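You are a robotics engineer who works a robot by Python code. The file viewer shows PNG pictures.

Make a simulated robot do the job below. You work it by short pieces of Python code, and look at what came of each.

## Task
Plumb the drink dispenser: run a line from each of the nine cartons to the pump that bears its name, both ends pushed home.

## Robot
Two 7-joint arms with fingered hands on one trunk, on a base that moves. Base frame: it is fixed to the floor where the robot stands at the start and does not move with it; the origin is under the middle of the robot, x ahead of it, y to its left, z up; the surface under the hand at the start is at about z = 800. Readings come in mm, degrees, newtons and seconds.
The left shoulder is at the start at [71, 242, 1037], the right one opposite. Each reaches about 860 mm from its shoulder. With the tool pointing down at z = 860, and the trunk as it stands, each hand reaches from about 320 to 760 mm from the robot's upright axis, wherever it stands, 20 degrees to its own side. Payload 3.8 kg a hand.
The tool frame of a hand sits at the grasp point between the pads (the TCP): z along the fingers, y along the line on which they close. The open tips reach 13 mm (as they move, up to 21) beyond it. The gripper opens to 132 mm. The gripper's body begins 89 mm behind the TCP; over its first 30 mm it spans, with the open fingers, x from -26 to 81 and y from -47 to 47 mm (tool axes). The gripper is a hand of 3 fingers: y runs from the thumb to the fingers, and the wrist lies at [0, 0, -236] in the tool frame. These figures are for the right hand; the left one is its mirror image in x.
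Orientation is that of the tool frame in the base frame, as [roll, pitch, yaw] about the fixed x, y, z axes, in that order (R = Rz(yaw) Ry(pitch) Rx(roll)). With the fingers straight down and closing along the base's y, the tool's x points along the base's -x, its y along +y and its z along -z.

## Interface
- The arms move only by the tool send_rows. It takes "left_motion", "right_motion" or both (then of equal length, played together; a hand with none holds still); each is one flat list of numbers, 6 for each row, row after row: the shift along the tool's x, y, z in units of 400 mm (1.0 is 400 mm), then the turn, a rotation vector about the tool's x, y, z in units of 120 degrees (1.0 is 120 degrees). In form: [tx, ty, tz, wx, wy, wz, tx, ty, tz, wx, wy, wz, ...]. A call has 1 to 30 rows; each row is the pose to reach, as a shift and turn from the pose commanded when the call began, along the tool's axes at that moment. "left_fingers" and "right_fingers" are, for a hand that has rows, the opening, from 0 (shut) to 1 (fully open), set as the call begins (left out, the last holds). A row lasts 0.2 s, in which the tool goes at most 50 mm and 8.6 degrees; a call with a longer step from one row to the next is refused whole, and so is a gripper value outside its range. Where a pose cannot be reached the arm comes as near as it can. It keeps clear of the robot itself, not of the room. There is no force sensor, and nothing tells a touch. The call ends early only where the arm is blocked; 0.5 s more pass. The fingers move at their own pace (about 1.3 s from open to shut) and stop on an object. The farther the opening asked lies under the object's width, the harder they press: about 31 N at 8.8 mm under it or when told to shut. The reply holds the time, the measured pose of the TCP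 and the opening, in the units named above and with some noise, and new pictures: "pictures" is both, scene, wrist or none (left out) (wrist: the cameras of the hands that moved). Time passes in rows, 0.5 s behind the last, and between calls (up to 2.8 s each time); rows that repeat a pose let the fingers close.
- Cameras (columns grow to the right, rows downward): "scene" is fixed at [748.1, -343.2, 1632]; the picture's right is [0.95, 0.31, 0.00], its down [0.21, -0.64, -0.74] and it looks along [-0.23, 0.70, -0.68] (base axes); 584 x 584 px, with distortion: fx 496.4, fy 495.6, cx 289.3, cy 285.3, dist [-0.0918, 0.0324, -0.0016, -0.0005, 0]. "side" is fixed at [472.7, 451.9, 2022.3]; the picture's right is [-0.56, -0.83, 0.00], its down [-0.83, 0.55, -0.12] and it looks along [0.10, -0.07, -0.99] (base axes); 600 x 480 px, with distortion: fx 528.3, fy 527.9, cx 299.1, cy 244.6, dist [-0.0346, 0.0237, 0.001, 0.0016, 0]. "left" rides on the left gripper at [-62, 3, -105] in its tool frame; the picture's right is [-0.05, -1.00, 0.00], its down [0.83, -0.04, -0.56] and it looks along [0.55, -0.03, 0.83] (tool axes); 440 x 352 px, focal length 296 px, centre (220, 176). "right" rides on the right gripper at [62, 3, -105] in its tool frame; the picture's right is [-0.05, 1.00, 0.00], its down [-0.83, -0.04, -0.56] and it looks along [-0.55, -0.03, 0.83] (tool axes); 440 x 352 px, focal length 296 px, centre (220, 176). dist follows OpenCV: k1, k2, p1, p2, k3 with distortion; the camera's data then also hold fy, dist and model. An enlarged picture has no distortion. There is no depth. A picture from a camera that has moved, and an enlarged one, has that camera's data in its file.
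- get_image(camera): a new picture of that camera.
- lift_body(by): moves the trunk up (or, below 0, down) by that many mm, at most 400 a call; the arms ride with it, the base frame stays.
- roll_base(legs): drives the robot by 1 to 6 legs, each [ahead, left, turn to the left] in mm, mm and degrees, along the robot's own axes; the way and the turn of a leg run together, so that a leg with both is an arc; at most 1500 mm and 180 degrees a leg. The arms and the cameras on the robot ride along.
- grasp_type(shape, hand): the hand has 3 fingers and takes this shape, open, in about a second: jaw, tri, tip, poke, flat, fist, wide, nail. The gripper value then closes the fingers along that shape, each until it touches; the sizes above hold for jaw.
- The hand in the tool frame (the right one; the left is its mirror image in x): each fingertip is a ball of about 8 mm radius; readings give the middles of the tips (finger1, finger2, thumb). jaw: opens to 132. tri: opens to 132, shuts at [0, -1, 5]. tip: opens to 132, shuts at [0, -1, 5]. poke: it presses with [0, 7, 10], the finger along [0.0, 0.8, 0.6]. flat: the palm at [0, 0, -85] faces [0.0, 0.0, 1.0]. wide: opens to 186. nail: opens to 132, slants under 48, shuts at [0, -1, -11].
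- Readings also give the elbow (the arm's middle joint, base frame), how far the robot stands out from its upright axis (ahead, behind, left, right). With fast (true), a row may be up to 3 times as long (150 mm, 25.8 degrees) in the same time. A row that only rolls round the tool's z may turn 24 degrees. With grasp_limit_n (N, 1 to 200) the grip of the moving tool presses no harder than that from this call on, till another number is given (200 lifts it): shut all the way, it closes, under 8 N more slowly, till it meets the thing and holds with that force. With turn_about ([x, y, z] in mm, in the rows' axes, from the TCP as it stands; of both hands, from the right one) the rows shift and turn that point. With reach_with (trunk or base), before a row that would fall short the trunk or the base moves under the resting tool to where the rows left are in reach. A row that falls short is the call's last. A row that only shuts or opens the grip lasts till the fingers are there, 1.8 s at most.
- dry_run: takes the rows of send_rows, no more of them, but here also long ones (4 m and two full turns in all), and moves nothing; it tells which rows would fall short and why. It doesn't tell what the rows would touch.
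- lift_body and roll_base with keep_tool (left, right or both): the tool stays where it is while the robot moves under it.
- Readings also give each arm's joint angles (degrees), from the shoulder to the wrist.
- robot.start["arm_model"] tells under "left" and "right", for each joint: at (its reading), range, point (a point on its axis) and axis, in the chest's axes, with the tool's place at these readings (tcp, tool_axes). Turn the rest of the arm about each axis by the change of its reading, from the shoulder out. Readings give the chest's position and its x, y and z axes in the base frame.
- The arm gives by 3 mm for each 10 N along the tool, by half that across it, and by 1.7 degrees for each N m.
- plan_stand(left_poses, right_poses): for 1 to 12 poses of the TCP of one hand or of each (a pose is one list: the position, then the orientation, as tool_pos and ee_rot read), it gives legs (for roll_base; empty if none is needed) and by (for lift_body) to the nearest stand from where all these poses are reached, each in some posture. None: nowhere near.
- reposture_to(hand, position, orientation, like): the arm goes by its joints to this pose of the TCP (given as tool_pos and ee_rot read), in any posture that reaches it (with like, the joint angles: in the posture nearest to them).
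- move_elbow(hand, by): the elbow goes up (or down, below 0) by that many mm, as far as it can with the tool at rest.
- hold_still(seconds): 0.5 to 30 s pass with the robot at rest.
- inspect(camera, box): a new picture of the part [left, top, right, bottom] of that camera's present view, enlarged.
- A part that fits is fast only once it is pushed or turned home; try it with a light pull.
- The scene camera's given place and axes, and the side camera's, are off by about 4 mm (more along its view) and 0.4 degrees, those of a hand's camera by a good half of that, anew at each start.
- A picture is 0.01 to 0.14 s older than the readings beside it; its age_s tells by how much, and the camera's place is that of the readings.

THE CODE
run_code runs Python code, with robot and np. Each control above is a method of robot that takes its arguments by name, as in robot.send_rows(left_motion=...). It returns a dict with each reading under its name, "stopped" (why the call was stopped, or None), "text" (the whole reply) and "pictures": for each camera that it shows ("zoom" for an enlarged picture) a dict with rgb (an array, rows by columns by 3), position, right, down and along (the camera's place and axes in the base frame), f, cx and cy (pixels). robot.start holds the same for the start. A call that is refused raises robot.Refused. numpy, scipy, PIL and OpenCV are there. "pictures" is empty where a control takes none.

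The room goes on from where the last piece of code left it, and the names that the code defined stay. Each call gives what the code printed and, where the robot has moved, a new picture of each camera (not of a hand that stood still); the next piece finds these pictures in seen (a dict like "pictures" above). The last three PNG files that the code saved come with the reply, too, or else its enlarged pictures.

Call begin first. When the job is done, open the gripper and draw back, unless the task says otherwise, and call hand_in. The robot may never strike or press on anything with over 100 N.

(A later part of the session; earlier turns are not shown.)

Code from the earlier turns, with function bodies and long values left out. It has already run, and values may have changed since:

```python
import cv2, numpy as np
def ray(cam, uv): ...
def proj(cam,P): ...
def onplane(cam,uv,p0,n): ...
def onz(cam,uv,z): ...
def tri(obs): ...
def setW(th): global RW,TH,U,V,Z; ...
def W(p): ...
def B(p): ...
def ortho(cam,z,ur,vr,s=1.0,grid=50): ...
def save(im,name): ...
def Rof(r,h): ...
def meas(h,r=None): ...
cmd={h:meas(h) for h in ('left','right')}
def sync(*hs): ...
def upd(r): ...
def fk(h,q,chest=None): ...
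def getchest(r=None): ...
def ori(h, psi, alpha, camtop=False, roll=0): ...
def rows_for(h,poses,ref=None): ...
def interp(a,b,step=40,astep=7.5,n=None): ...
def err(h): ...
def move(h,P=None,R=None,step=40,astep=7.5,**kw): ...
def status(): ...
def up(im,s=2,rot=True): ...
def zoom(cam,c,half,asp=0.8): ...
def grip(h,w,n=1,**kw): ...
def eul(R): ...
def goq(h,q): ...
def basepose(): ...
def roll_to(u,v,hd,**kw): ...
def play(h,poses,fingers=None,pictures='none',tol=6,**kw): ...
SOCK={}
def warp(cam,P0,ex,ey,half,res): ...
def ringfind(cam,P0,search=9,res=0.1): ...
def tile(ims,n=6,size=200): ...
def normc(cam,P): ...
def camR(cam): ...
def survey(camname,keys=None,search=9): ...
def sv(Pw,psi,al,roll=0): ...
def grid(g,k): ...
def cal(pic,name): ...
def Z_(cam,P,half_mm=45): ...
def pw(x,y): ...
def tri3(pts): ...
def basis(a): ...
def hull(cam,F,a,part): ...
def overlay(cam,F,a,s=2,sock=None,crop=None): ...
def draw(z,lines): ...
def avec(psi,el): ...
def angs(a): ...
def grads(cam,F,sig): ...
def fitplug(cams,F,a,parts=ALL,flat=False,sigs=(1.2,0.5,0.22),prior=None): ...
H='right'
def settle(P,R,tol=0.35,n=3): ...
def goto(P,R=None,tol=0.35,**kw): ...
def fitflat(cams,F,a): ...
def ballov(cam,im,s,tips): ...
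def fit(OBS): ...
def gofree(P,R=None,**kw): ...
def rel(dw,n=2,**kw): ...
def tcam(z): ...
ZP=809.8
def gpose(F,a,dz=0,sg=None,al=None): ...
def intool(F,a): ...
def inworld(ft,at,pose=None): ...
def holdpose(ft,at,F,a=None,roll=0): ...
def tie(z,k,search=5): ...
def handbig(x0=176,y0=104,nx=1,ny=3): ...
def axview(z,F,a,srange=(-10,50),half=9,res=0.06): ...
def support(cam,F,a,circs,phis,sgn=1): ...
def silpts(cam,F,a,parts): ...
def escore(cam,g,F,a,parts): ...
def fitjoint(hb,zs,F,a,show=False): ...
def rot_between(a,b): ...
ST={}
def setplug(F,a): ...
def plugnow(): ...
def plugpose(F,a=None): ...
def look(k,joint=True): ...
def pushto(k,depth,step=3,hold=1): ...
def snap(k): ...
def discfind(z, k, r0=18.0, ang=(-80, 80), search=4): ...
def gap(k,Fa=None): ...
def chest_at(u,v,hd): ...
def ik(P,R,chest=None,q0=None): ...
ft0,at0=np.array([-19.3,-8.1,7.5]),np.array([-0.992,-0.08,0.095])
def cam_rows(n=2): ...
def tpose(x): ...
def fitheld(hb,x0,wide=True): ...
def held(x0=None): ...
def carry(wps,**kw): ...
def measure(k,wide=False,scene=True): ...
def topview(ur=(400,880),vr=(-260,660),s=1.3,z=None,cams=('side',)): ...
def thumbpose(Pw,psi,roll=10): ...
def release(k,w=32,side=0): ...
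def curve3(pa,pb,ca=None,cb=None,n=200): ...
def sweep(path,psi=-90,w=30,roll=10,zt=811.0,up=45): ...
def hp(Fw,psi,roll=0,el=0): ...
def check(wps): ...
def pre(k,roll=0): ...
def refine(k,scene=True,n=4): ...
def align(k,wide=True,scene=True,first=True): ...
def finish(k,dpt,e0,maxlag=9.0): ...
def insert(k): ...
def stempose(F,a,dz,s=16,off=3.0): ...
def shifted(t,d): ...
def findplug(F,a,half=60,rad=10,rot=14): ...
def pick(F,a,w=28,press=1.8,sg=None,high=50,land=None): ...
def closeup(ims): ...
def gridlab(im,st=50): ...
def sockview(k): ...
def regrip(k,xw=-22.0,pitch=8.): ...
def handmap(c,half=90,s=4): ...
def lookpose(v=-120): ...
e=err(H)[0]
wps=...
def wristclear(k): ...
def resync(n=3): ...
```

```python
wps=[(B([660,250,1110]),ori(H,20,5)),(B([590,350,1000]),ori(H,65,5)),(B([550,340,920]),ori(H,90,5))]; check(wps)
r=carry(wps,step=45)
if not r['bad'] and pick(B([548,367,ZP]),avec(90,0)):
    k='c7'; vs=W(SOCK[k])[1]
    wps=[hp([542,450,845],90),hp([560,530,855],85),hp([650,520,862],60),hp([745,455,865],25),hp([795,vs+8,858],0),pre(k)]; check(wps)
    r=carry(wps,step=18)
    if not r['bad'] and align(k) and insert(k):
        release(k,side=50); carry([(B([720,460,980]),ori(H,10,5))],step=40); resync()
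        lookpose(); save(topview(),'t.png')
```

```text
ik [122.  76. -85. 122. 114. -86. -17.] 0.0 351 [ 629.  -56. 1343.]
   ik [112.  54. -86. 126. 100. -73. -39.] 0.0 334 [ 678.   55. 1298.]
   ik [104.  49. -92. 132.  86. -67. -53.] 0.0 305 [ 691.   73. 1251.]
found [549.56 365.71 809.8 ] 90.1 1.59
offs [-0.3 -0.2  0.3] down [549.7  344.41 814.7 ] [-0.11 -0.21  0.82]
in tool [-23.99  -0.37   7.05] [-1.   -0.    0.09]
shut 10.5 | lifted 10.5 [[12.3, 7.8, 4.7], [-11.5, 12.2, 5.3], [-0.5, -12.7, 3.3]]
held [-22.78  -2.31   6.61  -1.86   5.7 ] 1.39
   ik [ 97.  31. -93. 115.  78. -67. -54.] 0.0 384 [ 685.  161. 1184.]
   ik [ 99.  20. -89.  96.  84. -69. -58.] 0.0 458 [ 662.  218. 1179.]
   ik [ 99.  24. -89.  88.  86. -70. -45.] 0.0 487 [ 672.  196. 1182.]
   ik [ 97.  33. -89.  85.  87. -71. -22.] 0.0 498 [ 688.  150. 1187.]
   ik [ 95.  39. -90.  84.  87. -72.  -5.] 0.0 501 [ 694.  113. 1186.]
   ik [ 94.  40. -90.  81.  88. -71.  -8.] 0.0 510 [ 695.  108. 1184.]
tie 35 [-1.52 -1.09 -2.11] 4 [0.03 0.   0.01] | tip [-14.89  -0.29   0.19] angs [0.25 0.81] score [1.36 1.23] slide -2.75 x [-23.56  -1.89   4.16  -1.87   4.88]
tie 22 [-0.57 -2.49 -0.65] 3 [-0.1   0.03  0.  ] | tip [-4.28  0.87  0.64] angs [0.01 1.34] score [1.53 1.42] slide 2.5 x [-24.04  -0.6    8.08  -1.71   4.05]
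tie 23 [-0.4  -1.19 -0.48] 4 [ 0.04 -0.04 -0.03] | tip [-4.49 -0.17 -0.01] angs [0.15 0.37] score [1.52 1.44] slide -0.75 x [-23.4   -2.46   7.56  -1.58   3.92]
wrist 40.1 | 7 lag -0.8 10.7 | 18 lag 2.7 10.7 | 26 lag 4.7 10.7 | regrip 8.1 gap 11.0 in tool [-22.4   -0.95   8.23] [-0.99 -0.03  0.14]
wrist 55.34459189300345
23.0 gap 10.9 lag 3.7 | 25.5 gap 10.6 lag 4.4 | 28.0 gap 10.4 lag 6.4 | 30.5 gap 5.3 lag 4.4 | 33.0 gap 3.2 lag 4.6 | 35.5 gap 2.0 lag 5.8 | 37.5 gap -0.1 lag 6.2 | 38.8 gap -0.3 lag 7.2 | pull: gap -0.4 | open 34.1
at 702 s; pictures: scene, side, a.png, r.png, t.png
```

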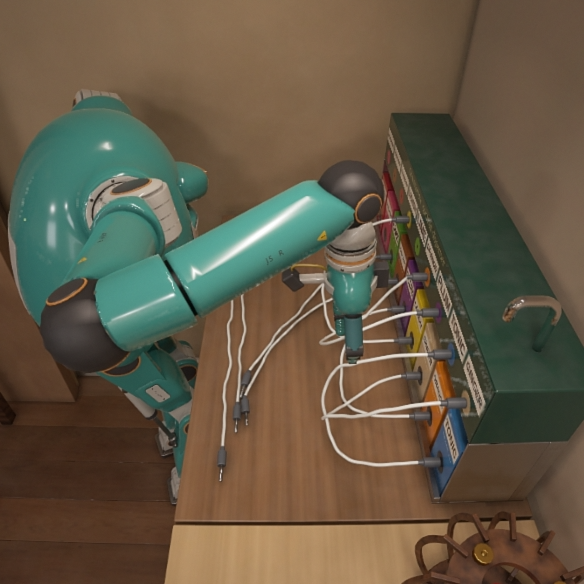

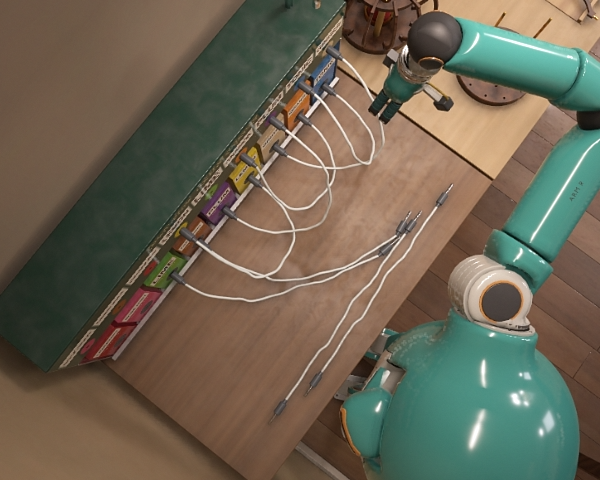

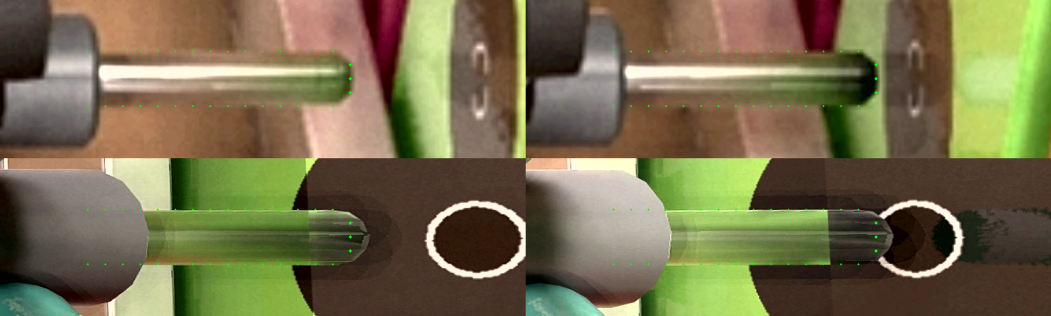

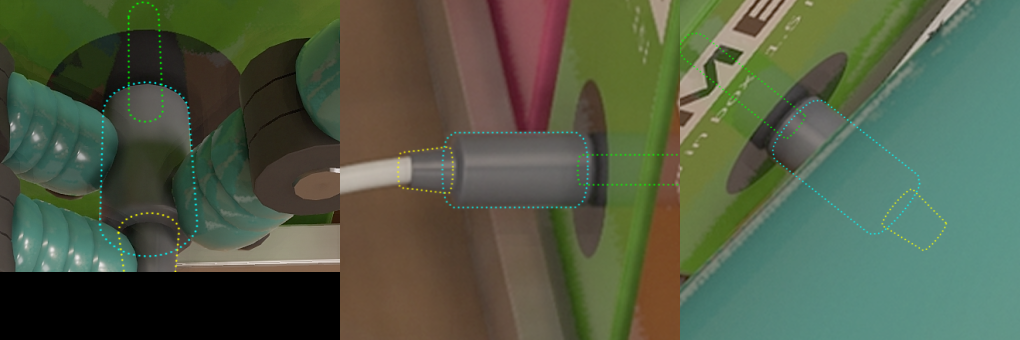

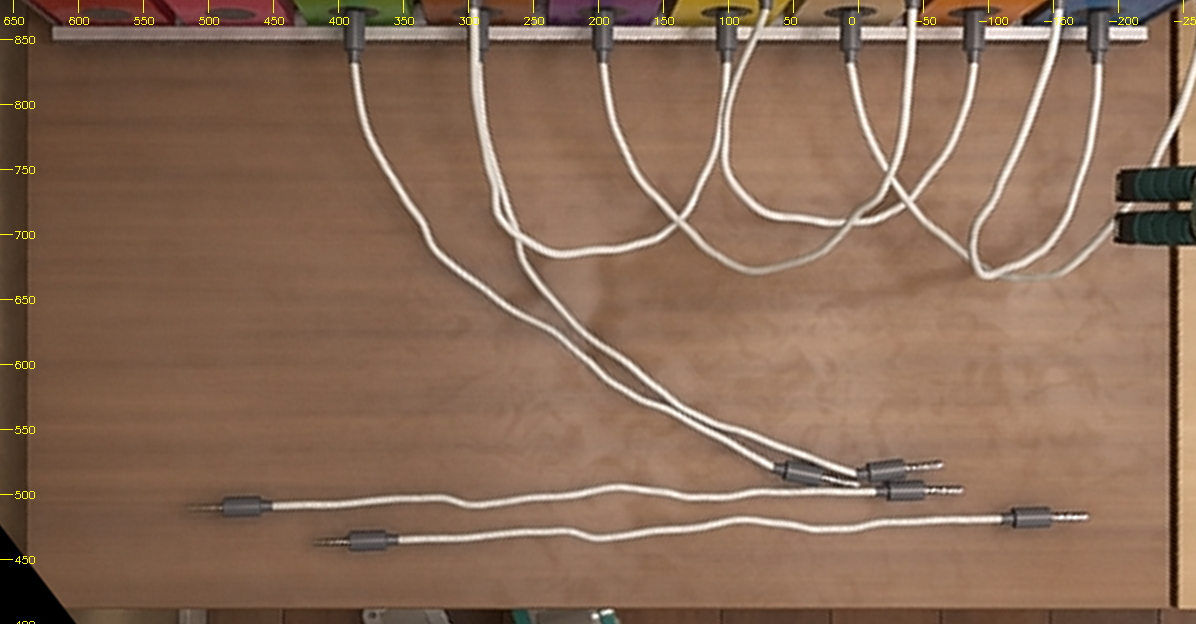

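```python
F,a=B([490,488,ZP]),avec(90,0)
wps=[(B([660,300,1110]),ori(H,20,5)),(B([560,450,1000]),ori(H,65,5)),gpose(F,a,60),gpose(F,a,0)]
poses=[];cur=cmd[H]
for w in wps: poses+=interp(cur,w,n=4); cur=w
print(robot.dry_run(right_motion=rows_for(H,poses))['text'])
for st in ((240,320,30),(225,350,38),(215,365,42),(205,385,48)):
    ch=chest_at(*st); print(st, 'left hand v',round(st[1]+377*np.cos(np.radians(st[2]))-80*np.sin(np.radians(st[2]))))
    for nm in ('c8','c9','p7','p8','p9'):
        q,e,d,el=ik(*holdpose(ft0,at0,SOCK[nm]+6*U),ch); print('  ',nm,q.round(0),round(e,1),round(d),el.round(0))
z1=cal(zoom('side',(440,370),110),'side'); z2=cal(zoom('scene',(150,380),110),'scene')
L=[((410,0,z),(410,620,z),c) for z,c in ((802,(255,0,0)),(700,(255,255,0)))]
save(tile([draw(z1,L),draw(z2,L)],2,560),'t.png')
```

```text
every row is in reach
right fingertips at the last pose, as now bent (base frame): [[292.0, 580.0, 810.0], [285.0, 603.0, 812.0], [336.0, 608.0, 809.0]]
(240, 320, 30) left hand v 606
   c8 [ 93.  38. -89.  62.  92. -72. -22.] 0.0 562 [ 701.  217. 1174.]
   c9 [ 96.   9. -89.  12.  99. -76. -42.] 0.3 623 [ 616.  358. 1142.]
   p7 [106.  61. -85.  81. 101. -86. -23.] 0.0 509 [ 701.  115. 1276.]
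   p8 [108.  44. -86.  63. 101. -87. -24.] 0.0 560 [ 694.  210. 1269.]
   p9 [111.  17. -87.  19. 102. -91. -40.] 0.1 621 [ 627.  346. 1242.]
(225, 350, 38) left hand v 598
   c8 [ 88.  56. -88.  77.  91. -70. -17.] 0.0 523 [ 721.  213. 1186.]
   c9 [ 92.  39. -89.  54.  94. -73. -23.] 0.0 580 [ 697.  310. 1170.]
   p7 [103.  78. -85.  91. 100. -86. -22.] 0.0 476 [ 702.  114. 1278.]
   p8 [105.  62. -86.  77. 100. -87. -20.] 0.0 522 [ 711.  202. 1274.]
   p9 [107.  44. -87.  54. 101. -88. -25.] 0.0 578 [ 691.  303. 1263.]
(215, 365, 42) left hand v 592
   c8 [ 86.  65. -89.  82.  91. -69. -17.] 0.0 507 [ 724.  215. 1194.]
   c9 [ 90.  48. -89.  62.  93. -72. -20.] 0.0 561 [ 709.  307. 1177.]
   p7 [101.  86. -86.  95. 101. -85. -24.] 0.0 464 [ 696.  117. 1279.]
   p8 [103.  71. -86.  82. 100. -87. -20.] 0.0 506 [ 712.  202. 1275.]
   p9 [106.  54. -87.  63. 101. -88. -22.] 0.0 560 [ 703.  297. 1267.]
(205, 385, 48) left hand v 578
   c8 [ 83.  77. -90.  89.  91. -66. -16.] 0.0 483 [ 727.  220. 1209.]
   c9 [ 87.  62. -89.  73.  93. -70. -17.] 0.0 532 [ 724.  305. 1189.]
   p7 [ 99.  99. -87. 100. 101. -85. -26.] 0.0 445 [ 686.  122. 1282.]
   p8 [101.  84. -86.  90. 100. -86. -20.] 0.0 481 [ 712.  202. 1277.]
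   p9 [103.  68. -87.  74. 100. -87. -20.] 0.0 531 [ 716.  292. 1271.]
at 702 s; pictures: scene, side, t.png
```

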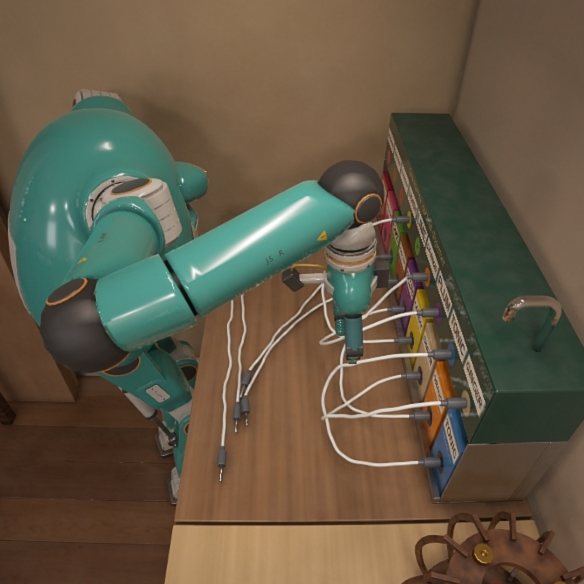

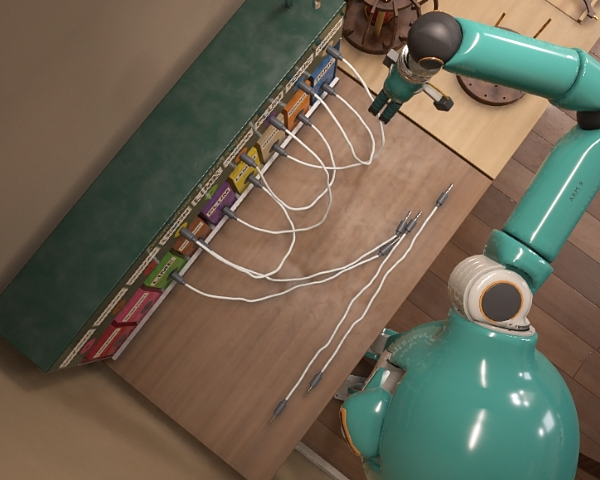

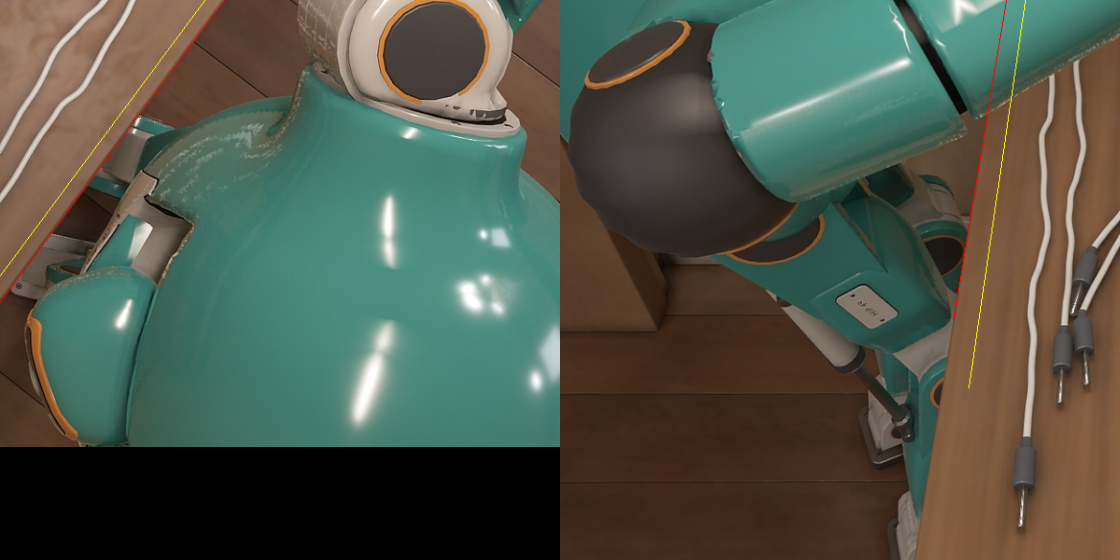

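```python
r=carry(wps[:2]+[(B([495,462,920]),ori(H,90,5))],step=45)
if not r['bad'] and pick(F,a):
    r=carry([hp([495,550,850],88),hp([570,560,865],75),hp([660,545,875],50)],step=18)
    r=roll_to(218,360,40,keep_tool='right'); status()
    hb,F,a=held(ST['x'])
    k='c8'; vs=W(SOCK[k])[1]
    wps=[hp([745,510,865],22),hp([795,vs+5,858],0),pre(k)]; check(wps)
    r=carry(wps,step=18)
    if not r['bad']: align(k)
```

```text
found [491.5  488.45 809.8 ] 91.6 1.69
offs [-0.2  0.7 -0.1] down [491.39 465.85 815.9 ] [-2.38  0.18  2.22]
in tool [-22.45  -1.73   8.11] [-1.    0.01  0.09]
shut 8.3 | lifted 8.4 [[11.6, 9.9, 6.0], [-12.2, 12.0, 4.8], [-0.2, -13.2, 3.2]]
held [-21.84  -1.43   6.28  -2.59   5.47] 1.48
roll None [217.26 358.87  39.7 ] [464.0, 280.0, 377.0, 483.0]
t 722.5 base [89.3, 409.9, 58.6] chest [86.5, 402.1, 1174.2] trunk [-471.0, 11.0] out [464.0, 280.0, 377.0, 483.0]
left W [-76.35 532.75 327.8 ] rot [-177.9, 3.0, 31.2] w 10.5 q [-7.8, 4.8, 9.6, 14.5, -79.5, 4.6, -48.3] elbowW [ -5.09 530.02 858.1 ] err (array([0., 0., 0.]), np.float64(0.0))
right W [645.36 527.81 880.7 ] rot [-179.8, 5.5, -108.2] w 8.7 q [92.7, 57.8, -89.5, 112.3, 83.0, -69.6, -27.4] elbowW [ 720.86  241.1  1209.2 ] err (array([0., 0., 0.]), np.float64(0.0))
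held [-21.16  -1.06   7.13  -2.85   5.75] 1.42
   ik [ 90.  62. -90. 103.  85. -69. -13.] 0.0 432 [ 720.  211. 1204.]
   ik [ 89.  64. -90.  96.  86. -70.  -1.] 0.0 459 [ 721.  200. 1200.]
   ik [ 88.  64. -90.  93.  87. -69.  -4.] 0.0 469 [ 721.  197. 1198.]
tie 29 [-0.41 -1.61 -0.61] 3 [0.03 0.01 0.02] | tip [-14.66  -2.24  -2.15] angs [0.11 0.64] score [1.35 1.25] slide 1.25 x [-23.22  -2.91   8.24  -2.9    5.16]
tie 22 [-0.35 -1.9  -0.42] 3 [ 0.07 -0.02 -0.01] | tip [-4.61  0.38  0.26] angs [ 0.32 -0.28] score [1.57 1.53] slide -0.25 x [-22.35  -1.66   7.55  -2.68   5.59]
at 726 s; pictures: scene, right, left, side, p.png, a.png
```

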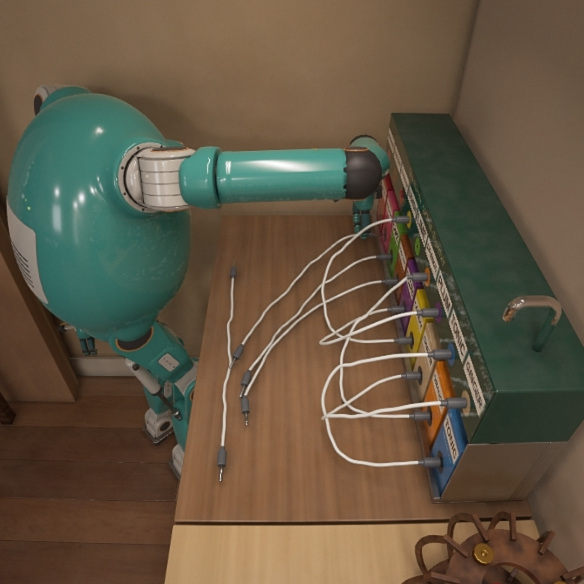

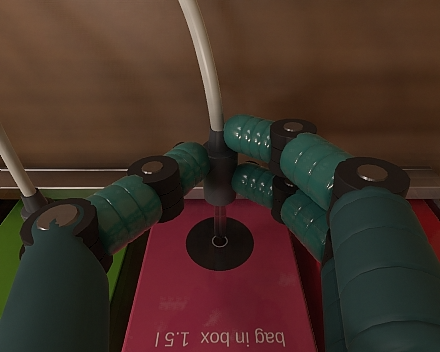

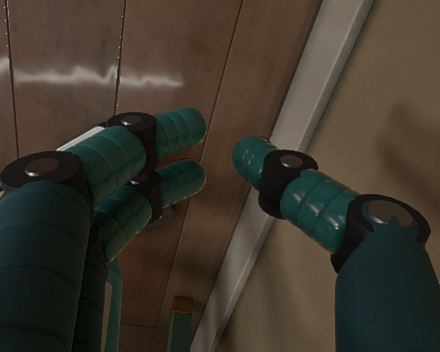

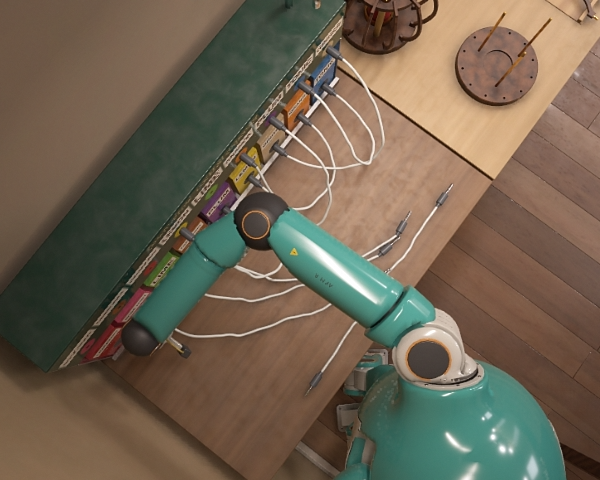

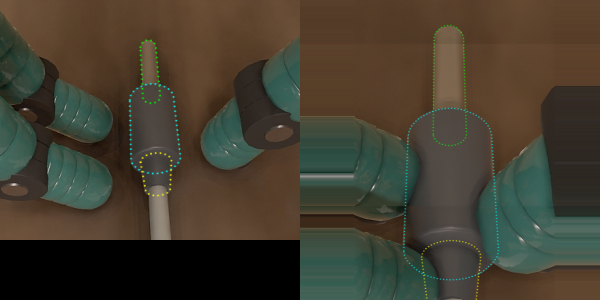

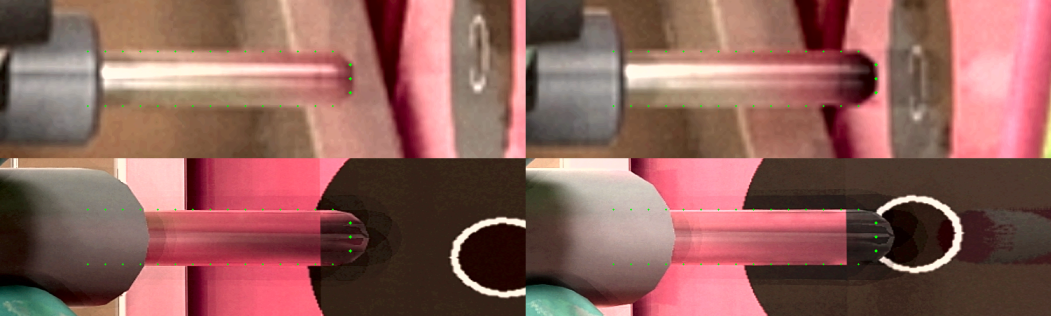

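```python
if insert('c8'):
    release('c8'); carry([(B([720,470,1110]),ori(H,10,5))],step=40)
    roll_to(165,245,14); resync(); status()
    carry([(B([650,-150,1120]),ori(H,0,5))],step=45); save(topview(),'t.png')
```

```text
wrist 46.0 | 7 lag 0.8 8.7 | 18 lag 2.3 8.7 | 26 lag 5.8 8.7 | 31 gap 5.7 lag 4.8 | 33.5 gap 4.0 lag 6.2 | 36.0 gap 1.2 lag 6.4 | 37.3 gap -0.5 lag 5.8 | 38.6 gap -1.0 lag 6.9 | 39.9 gap -1.4 lag 8.0 | pull: gap -0.8 | open 32.8
roll None [165.18 242.26  13.9 ] [500.0, 280.0, 377.0, 526.0]
t 744.7 base [77.8, 282.5, 32.8] chest [72.7, 280.7, 1175.0] trunk [-471.0, 11.0] out [501.0, 280.0, 377.0, 524.0]
left W [-20.84 529.39 327.1 ] rot [-177.9, 3.0, 5.1] w 10.5 q [-7.8, 4.9, 9.1, 14.7, -79.7, 4.5, -47.6] elbowW [ 41.22 496.73 857.6 ] err (array([-0.16, -0.16, -0.1 ]), np.float64(0.14142134726243147))
right W [ 664.28  120.   1115.1 ] rot [-180.0, 5.3, -177.5] w 32.7 q [111.0, 73.6, -77.6, 103.6, 106.9, -95.4, -5.3] elbowW [ 512.01 -137.67 1307.5 ] err (array([ 0.42, -0.64,  0.57]), np.float64(0.0))
at 747 s; pictures: scene, right, left, side, r.png, t.png
```

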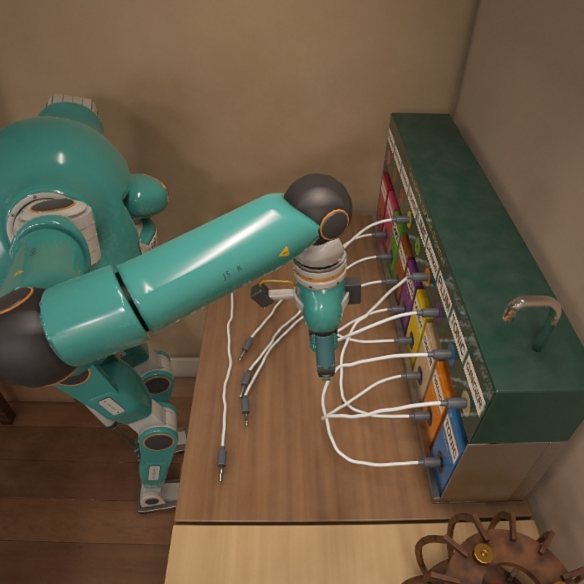

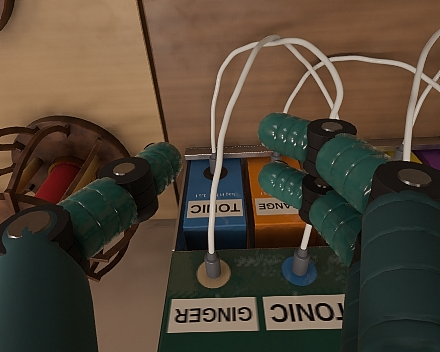

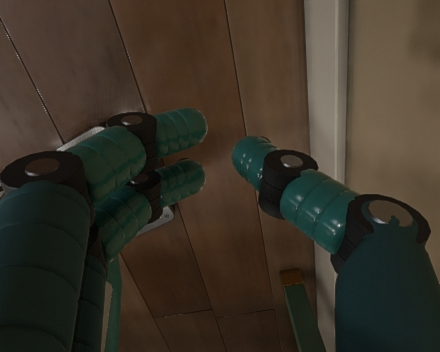

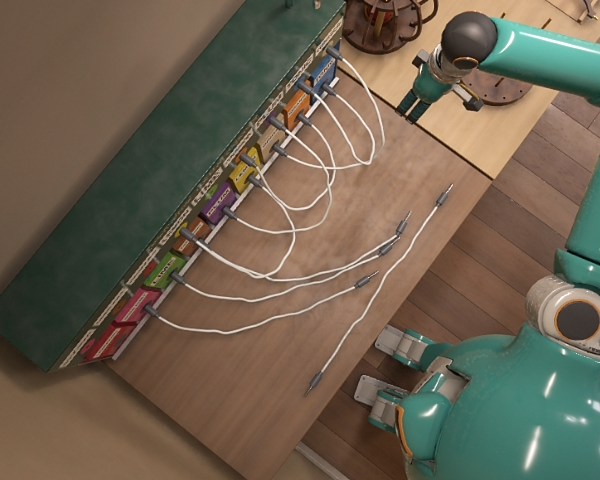

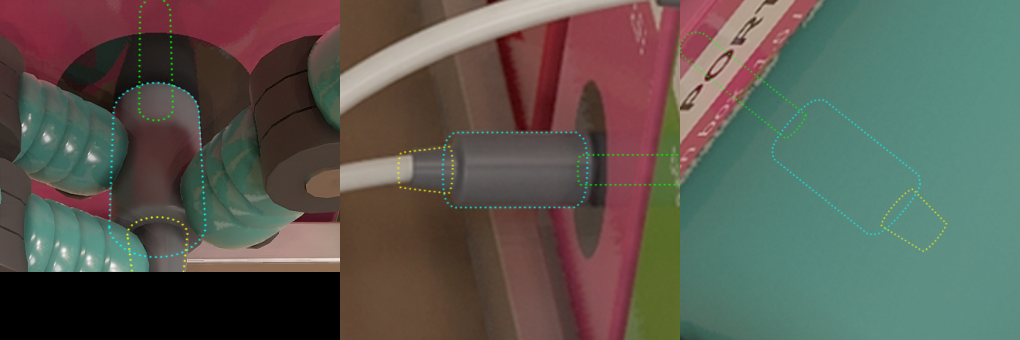

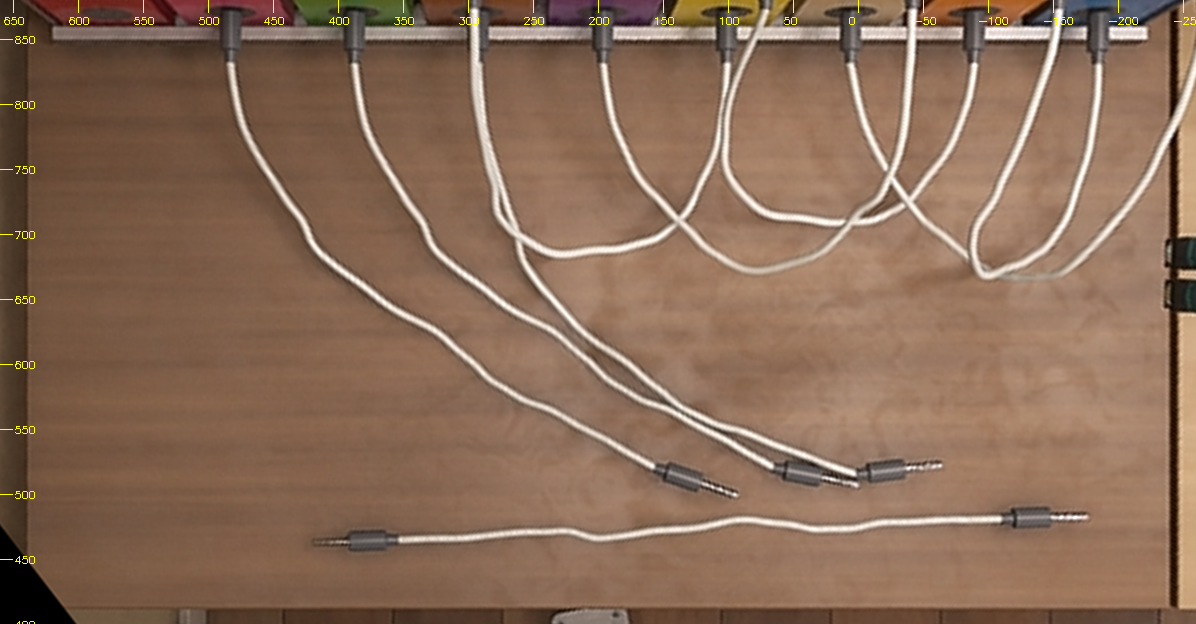

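```python
F,a=B([465,392,ZP]),avec(90,0)
wps=[(B([580,150,1110]),ori(H,15,5)),(B([500,340,1000]),ori(H,65,5)),(B([468,365,920]),ori(H,90,5))]; check(wps)
r=carry(wps,step=45)
if not r['bad'] and pick(F,a):
    r=carry([hp([462,470,845],90),hp([480,550,855],85),hp([540,555,865],75)],step=18)
    r=roll_to(225,290,24,keep_tool='right')
    if not r['stopped']:
        hb,F,a=held(ST['x'])
        r=carry([hp([670,570,875],45)],step=18)
        r=roll_to(212,368,44,keep_tool='right'); status()
        hb,F,a=held(ST['x'])
        k='c9'; vs=W(SOCK[k])[1]
        wps=[hp([750,572,865],18),hp([795,vs,858],0),pre(k)]; check(wps)
        r=carry(wps,step=18)
        if not r['bad']: align(k)
```

```text
ik [111.  76. -72. 121. 111. -92. -21.] 0.0 359 [ 505. -147. 1312.]
   ik [107.  40. -77. 116.  97. -81. -43.] 0.0 381 [ 574.   35. 1260.]
   ik [101.  31. -83. 115.  88. -75. -62.] 0.0 385 [ 577.   72. 1211.]
found [465.41 392.07 809.8 ] 91.7 1.82
offs [-0.1 -0.7  0.9] down [465.18 369.86 815.1 ] [-1.1   1.6   1.33]
in tool [-22.55  -0.83   7.39] [-1.    0.    0.09]
shut 9.3 | lifted 9.2 [[12.5, 10.6, 5.1], [-11.1, 13.2, 5.3], [0.2, -12.8, 2.7]]
held [-20.59  -1.38   6.62  -1.47   6.52] 1.5
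roll None [229.65 292.27  24.1 ] [430.0, 280.0, 377.0, 307.0]
held [-21.57  -0.71   7.19  -1.21   6.35] 1.52
roll None [210.19 368.8   43.7 ] [479.0, 280.0, 377.0, 500.0]
t 772.3 base [79.4, 417.0, 62.6] chest [75.3, 410.3, 1174.5] trunk [-471.0, 11.0] out [479.0, 280.0, 377.0, 500.0]
left W [-94.51 523.22 329.  ] rot [-177.9, 3.0, 35.1] w 10.5 q [-8.0, 5.0, 8.2, 14.9, -80.0, 4.4, -46.4] elbowW [-25.86 526.78 858.7 ] err (array([0., 0., 0.]), np.float64(0.0))
right W [654.88 555.   879.  ] rot [-179.8, 6.3, -114.7] w 9.3 q [88.9, 60.5, -85.7, 110.6, 81.5, -71.8, -21.7] elbowW [ 717.39  264.91 1198.  ] err (array([0., 0., 0.]), np.float64(0.0))
held [-20.94   0.5    6.67  -0.97   5.2 ] 1.32
   ik [ 88.  59. -85.  95.  85. -73. -10.] 0.0 464 [ 719.  271. 1188.]
   ik [ 87.  57. -85.  84.  87. -74.  -0.] 0.0 500 [ 717.  280. 1181.]
   ik [ 86.  56. -85.  80.  88. -73.  -4.] 0.0 513 [ 717.  283. 1178.]
tie 35 [-0.57 -2.1  -0.78] 3 [-0.15  0.06  0.04] | tip [-15.03  -3.22  -1.04] angs [-0.17 -0.11] score [1.44 1.37] slide 1.0 x [-22.76  -1.09   7.57  -1.16   5.31]
tie 29 [-0.8  -1.69 -0.97] 2 [-0.1   0.08  0.09] | tip [-5.47 -0.2  -0.4 ] angs [0.02 0.41] score [1.53 1.35] slide 0.0 x [-22.51  -1.91   7.6   -0.97   4.79]
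at 776 s; pictures: scene, right, left, side, p.png, a.png
```

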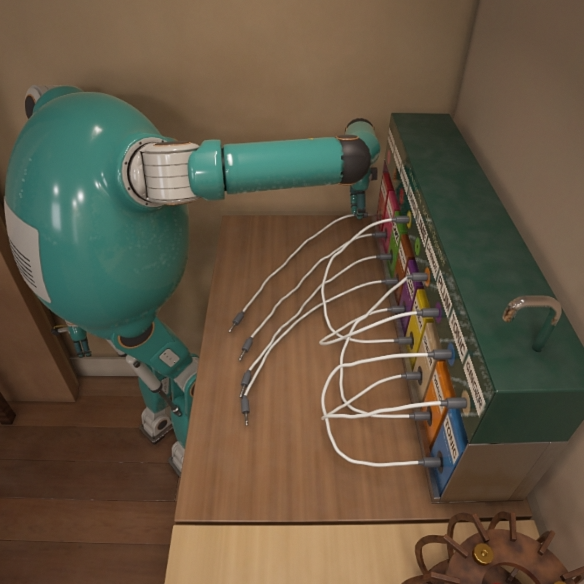

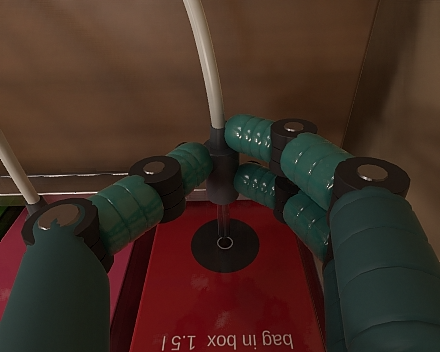

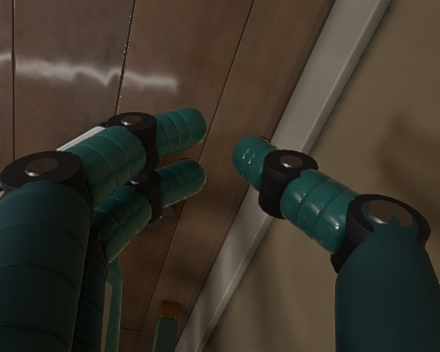

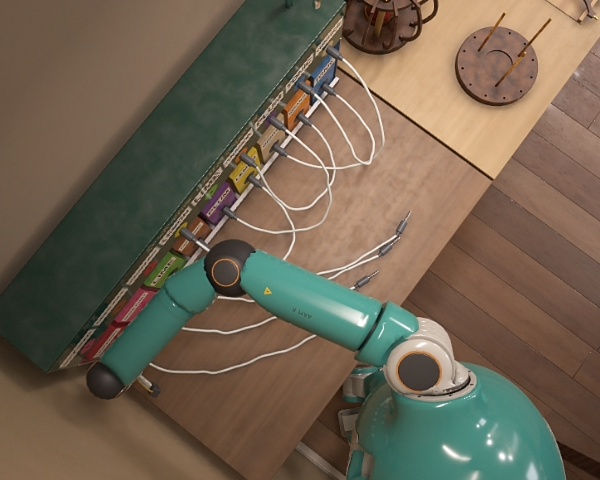

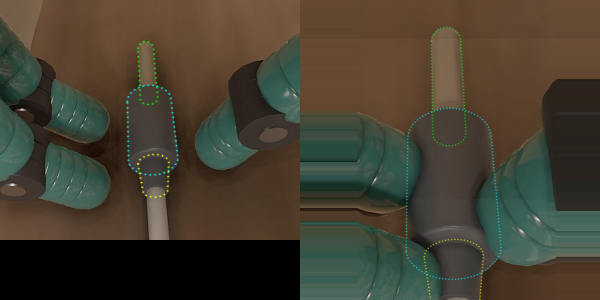

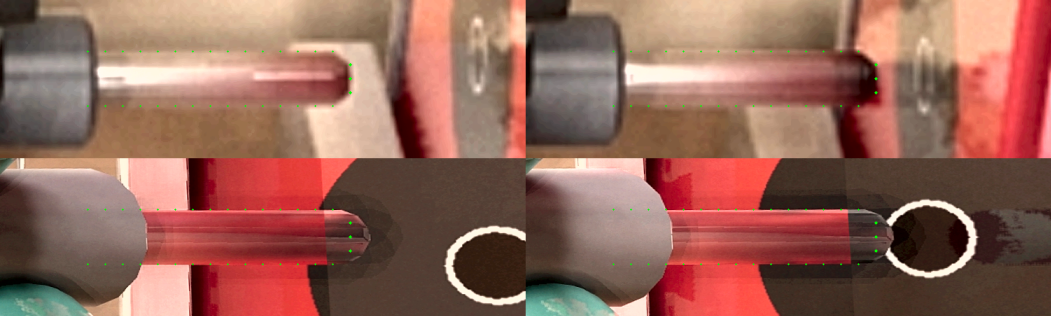

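```python
if insert('c9'):
    release('c9'); carry([(B([720,520,1110]),ori(H,10,5))],step=40)
    roll_to(150,220,8); resync(); status()
    carry([(B([650,-170,1120]),ori(H,0,5))],step=45); save(topview((420,720),(-120,380),2.2),'t.png')
```

```text
wrist 42.8 | 7 lag -0.3 9.3 | 18 lag 1.6 9.3 | 26 lag 4.7 9.2 | regrip 9.4 gap 10.4 in tool [-22.37  -1.32   7.87] [-0.99 -0.01  0.13]
wrist 54.885045038357404
23.6 gap 10.7 lag 3.7 | 26.1 gap 10.8 lag 5.8 | 28.6 gap 9.8 lag 5.1 | 31.1 gap 6.1 lag 4.2 | 33.6 gap 2.4 lag 4.0 | 36.0 gap 2.4 lag 4.6 | 38.4 gap 2.0 lag 7.2 | 40.4 gap 1.7 lag 8.7 | 42.1 gap -0.1 lag 7.1 | pull: gap -0.3 | open 31.2
roll None [150.22 214.93   7.6 ] [525.0, 280.0, 377.0, 518.0]
t 804.7 base [72.5, 251.8, 26.5] chest [62.5, 249.6, 1175.1] trunk [-471.0, 11.0] out [525.0, 280.0, 377.0, 517.0]
left W [ -7.63 521.38 328.2 ] rot [-177.9, 3.0, -0.8] w 10.5 q [-8.0, 5.0, 8.0, 15.0, -80.1, 4.3, -46.1] elbowW [ 50.86 483.81 858.6 ] err (array([ 0.03,  0.09, -0.1 ]), np.float64(0.10000000000000028))
right W [ 653.49   40.93 1116.8 ] rot [179.9, 5.1, 172.8] w 31.6 q [107.6, 71.1, -73.6, 98.1, 104.3, -98.3, -4.5] elbowW [ 463.59 -192.65 1300.4 ] err (array([-0.  , -0.32, -0.67]), np.float64(0.0999999999999962))
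at 806 s; pictures: scene, right, left, side, r.png, t.png
```

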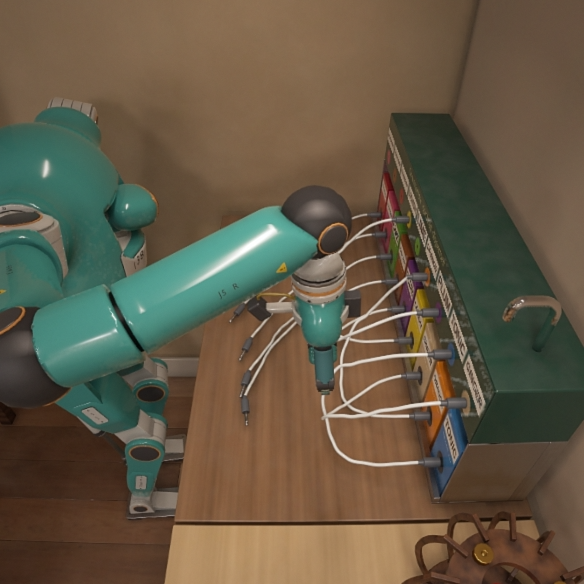

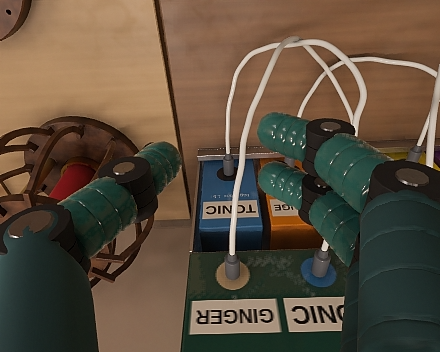

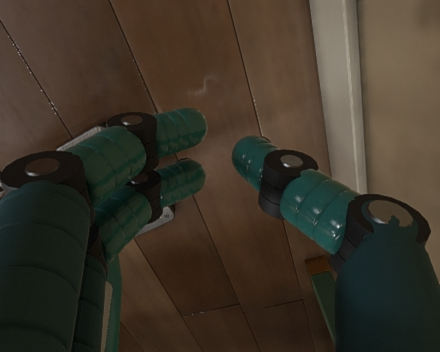

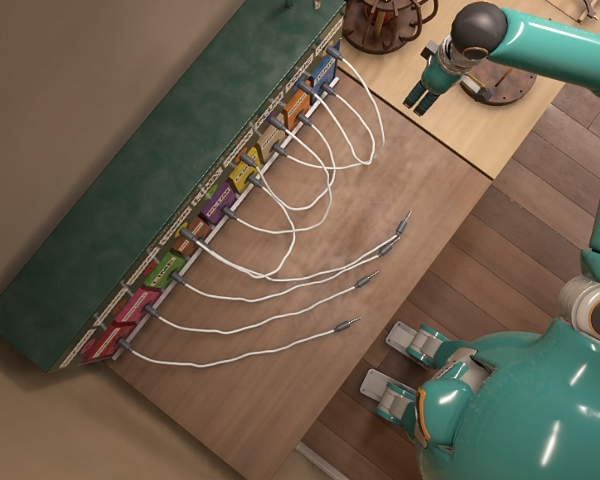

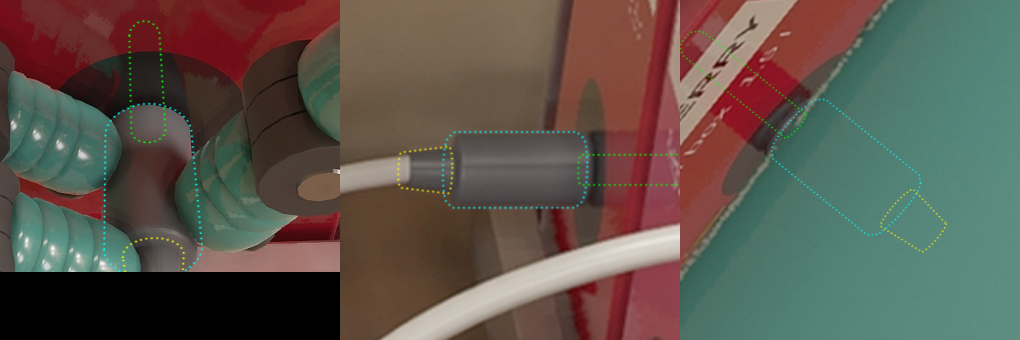

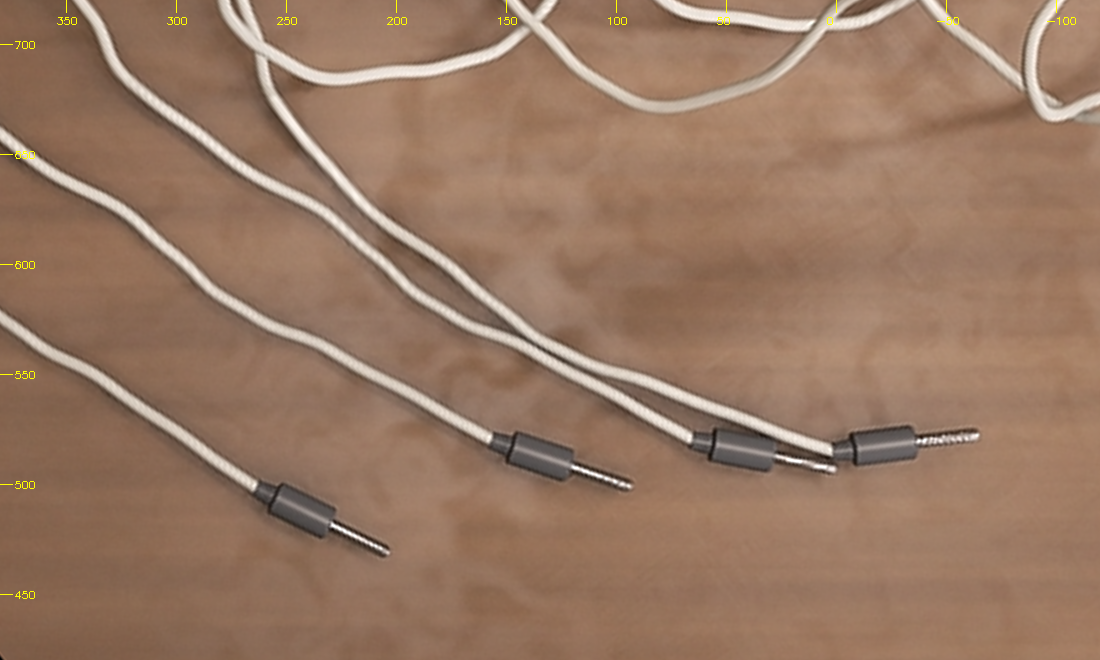

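```python
F,a=B([519,-36,ZP]),avec(-84,0)
wps=[(B([560,-40,1080]),ori(H,-35,5)),(B([520,-10,930]),ori(H,-84,5))]; check(wps+[gpose(F,a)])
r=carry(wps,step=45)
if not r['bad'] and pick(F,a):
    r=carry([hp([535,5,900],-75),hp([580,140,1010],-45,el=10),hp([655,265,1060],-20,el=10)],step=20)
    r=roll_to(238,322,31,keep_tool='right')
    if not r['stopped']:
        hb,F,a=held(ST['x'])
        k='p8'; vs=W(SOCK[k])[1]
        wps=[hp([720,410,1070],-8,el=5),hp([790,vs,1040],0),pre(k)]; check(wps)
        r=carry(wps,step=20)
        if not r['bad']: align(k)
```

```text
ik [101.  93. -71. 122. 107. -93.   6.] 0.0 351 [ 376. -275. 1289.]
   ik [ 86.  84. -80. 133.  89. -81.  70.] 0.0 305 [ 416. -262. 1237.]
   ik [ 73.  77. -87. 129.  68. -71.  76.] 0.0 321 [ 431. -255. 1175.]
found [520.03 -33.1  809.8 ] -82.9 1.71
offs [-4.2 -1.7 -1.1] down [517.71 -11.73 814.7 ] [-0.79 -2.17 -1.45]
in tool [-20.03  -0.06   6.85] [-1.   0.   0.1]
shut 7.9 | lifted 8.2 [[12.4, 8.9, 4.8], [-12.9, 12.0, 5.0], [0.0, -13.0, 2.9]]
held [-23.73  -0.41   6.58  -2.32   6.01] 1.51
roll None [236.6  329.53  31.  ] [359.0, 280.0, 377.0, 555.0]
held [-22.07  -2.37   6.77  -2.56   6.06] 1.65
   ik [107.  62. -74. 111.  98. -95.  18.] 0.0 401 [ 695.  125. 1288.]
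   ik [104.  52. -76.  86.  96. -92.  -5.] 0.0 495 [ 700.  180. 1260.]
   ik [103.  51. -76.  81.  95. -91.  -9.] 0.0 510 [ 701.  184. 1255.]
tie 28 [-1.13 -1.6  -1.62] 3 [0. 0. 0.] | tip [-14.66  -0.99  -2.47] angs [0.01 0.7 ] score [1.49 1.72] slide 2.25 x [-23.32  -1.97   8.9   -2.29   5.69]
tie 19 [-0.54 -1.9  -0.67] 3 [0.01 0.04 0.08] | tip [-4.75 -0.28  1.01] angs [-0.04  0.33] score [1.57 1.94] slide -0.5 x [-22.02  -0.68   8.15  -2.44   5.38]
at 832 s; pictures: scene, right, left, side, p.png, a.png
```

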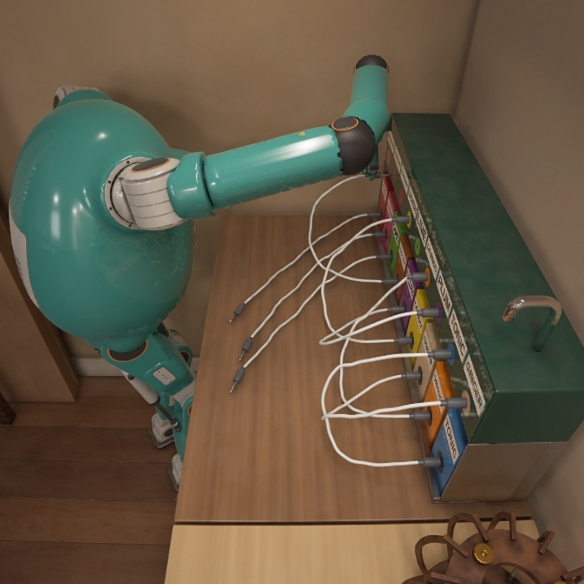

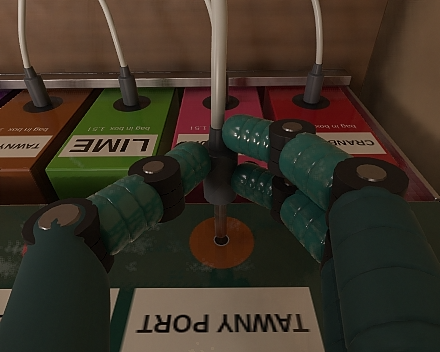

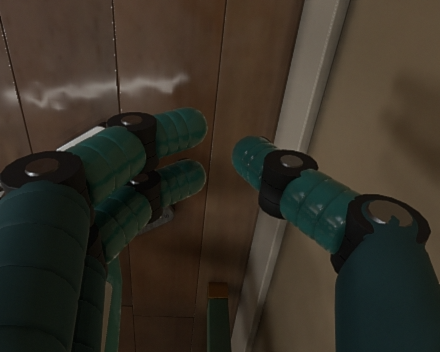

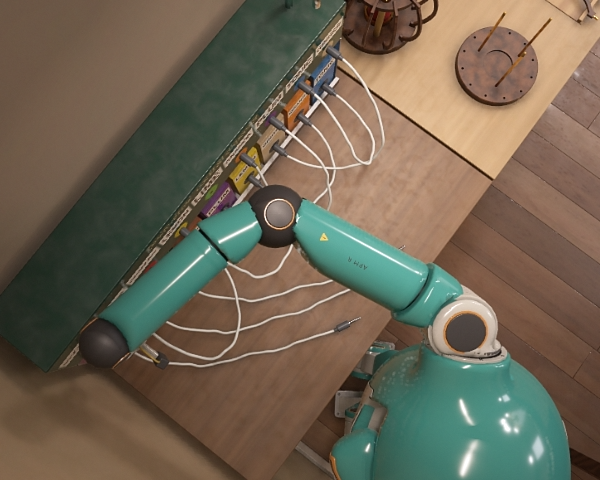

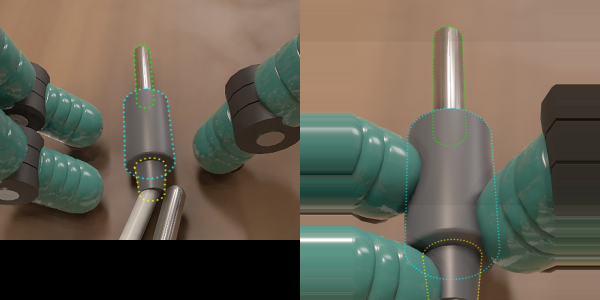

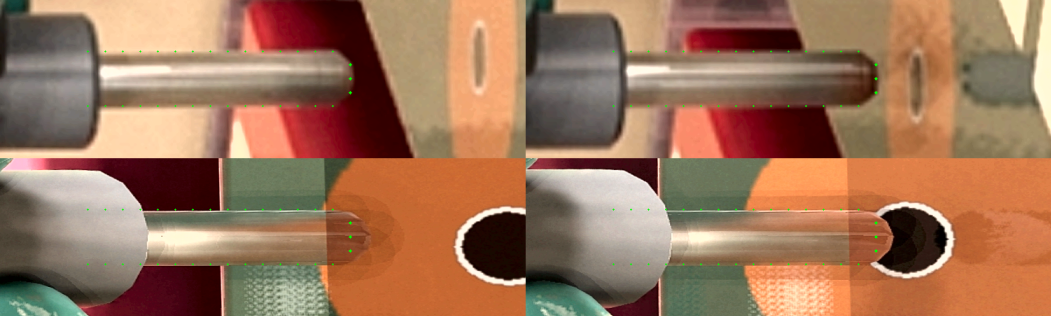

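```python
def backoff():
    P=W(cmd[H][0]); carry([(B([720,P[1],1120]),ori(H,10,5))],step=40)
    roll_to(150,220,8); resync()
    carry([(B([650,-170,1120]),ori(H,0,5))],step=45); save(topview((400,720),(-120,380),1.8),'t.png')
if insert('p8'):
    release('p8'); backoff()
```

```text
wrist 44.8 | 7 lag 0.1 7.9 | 18 lag 2.7 7.7 | 26 lag 5.4 7.2 | 31 gap 11.0 lag 9.0 | 33.5 gap 9.6 lag 4.6 | 36.0 gap 9.7 lag 5.5 | 38.5 gap 10.1 lag 3.2 | 41.0 gap 9.7 lag 5.2 | 43.5 gap 9.7 lag 5.6 | NOT HOME
at 843 s; pictures: scene, right, side, x.png
```

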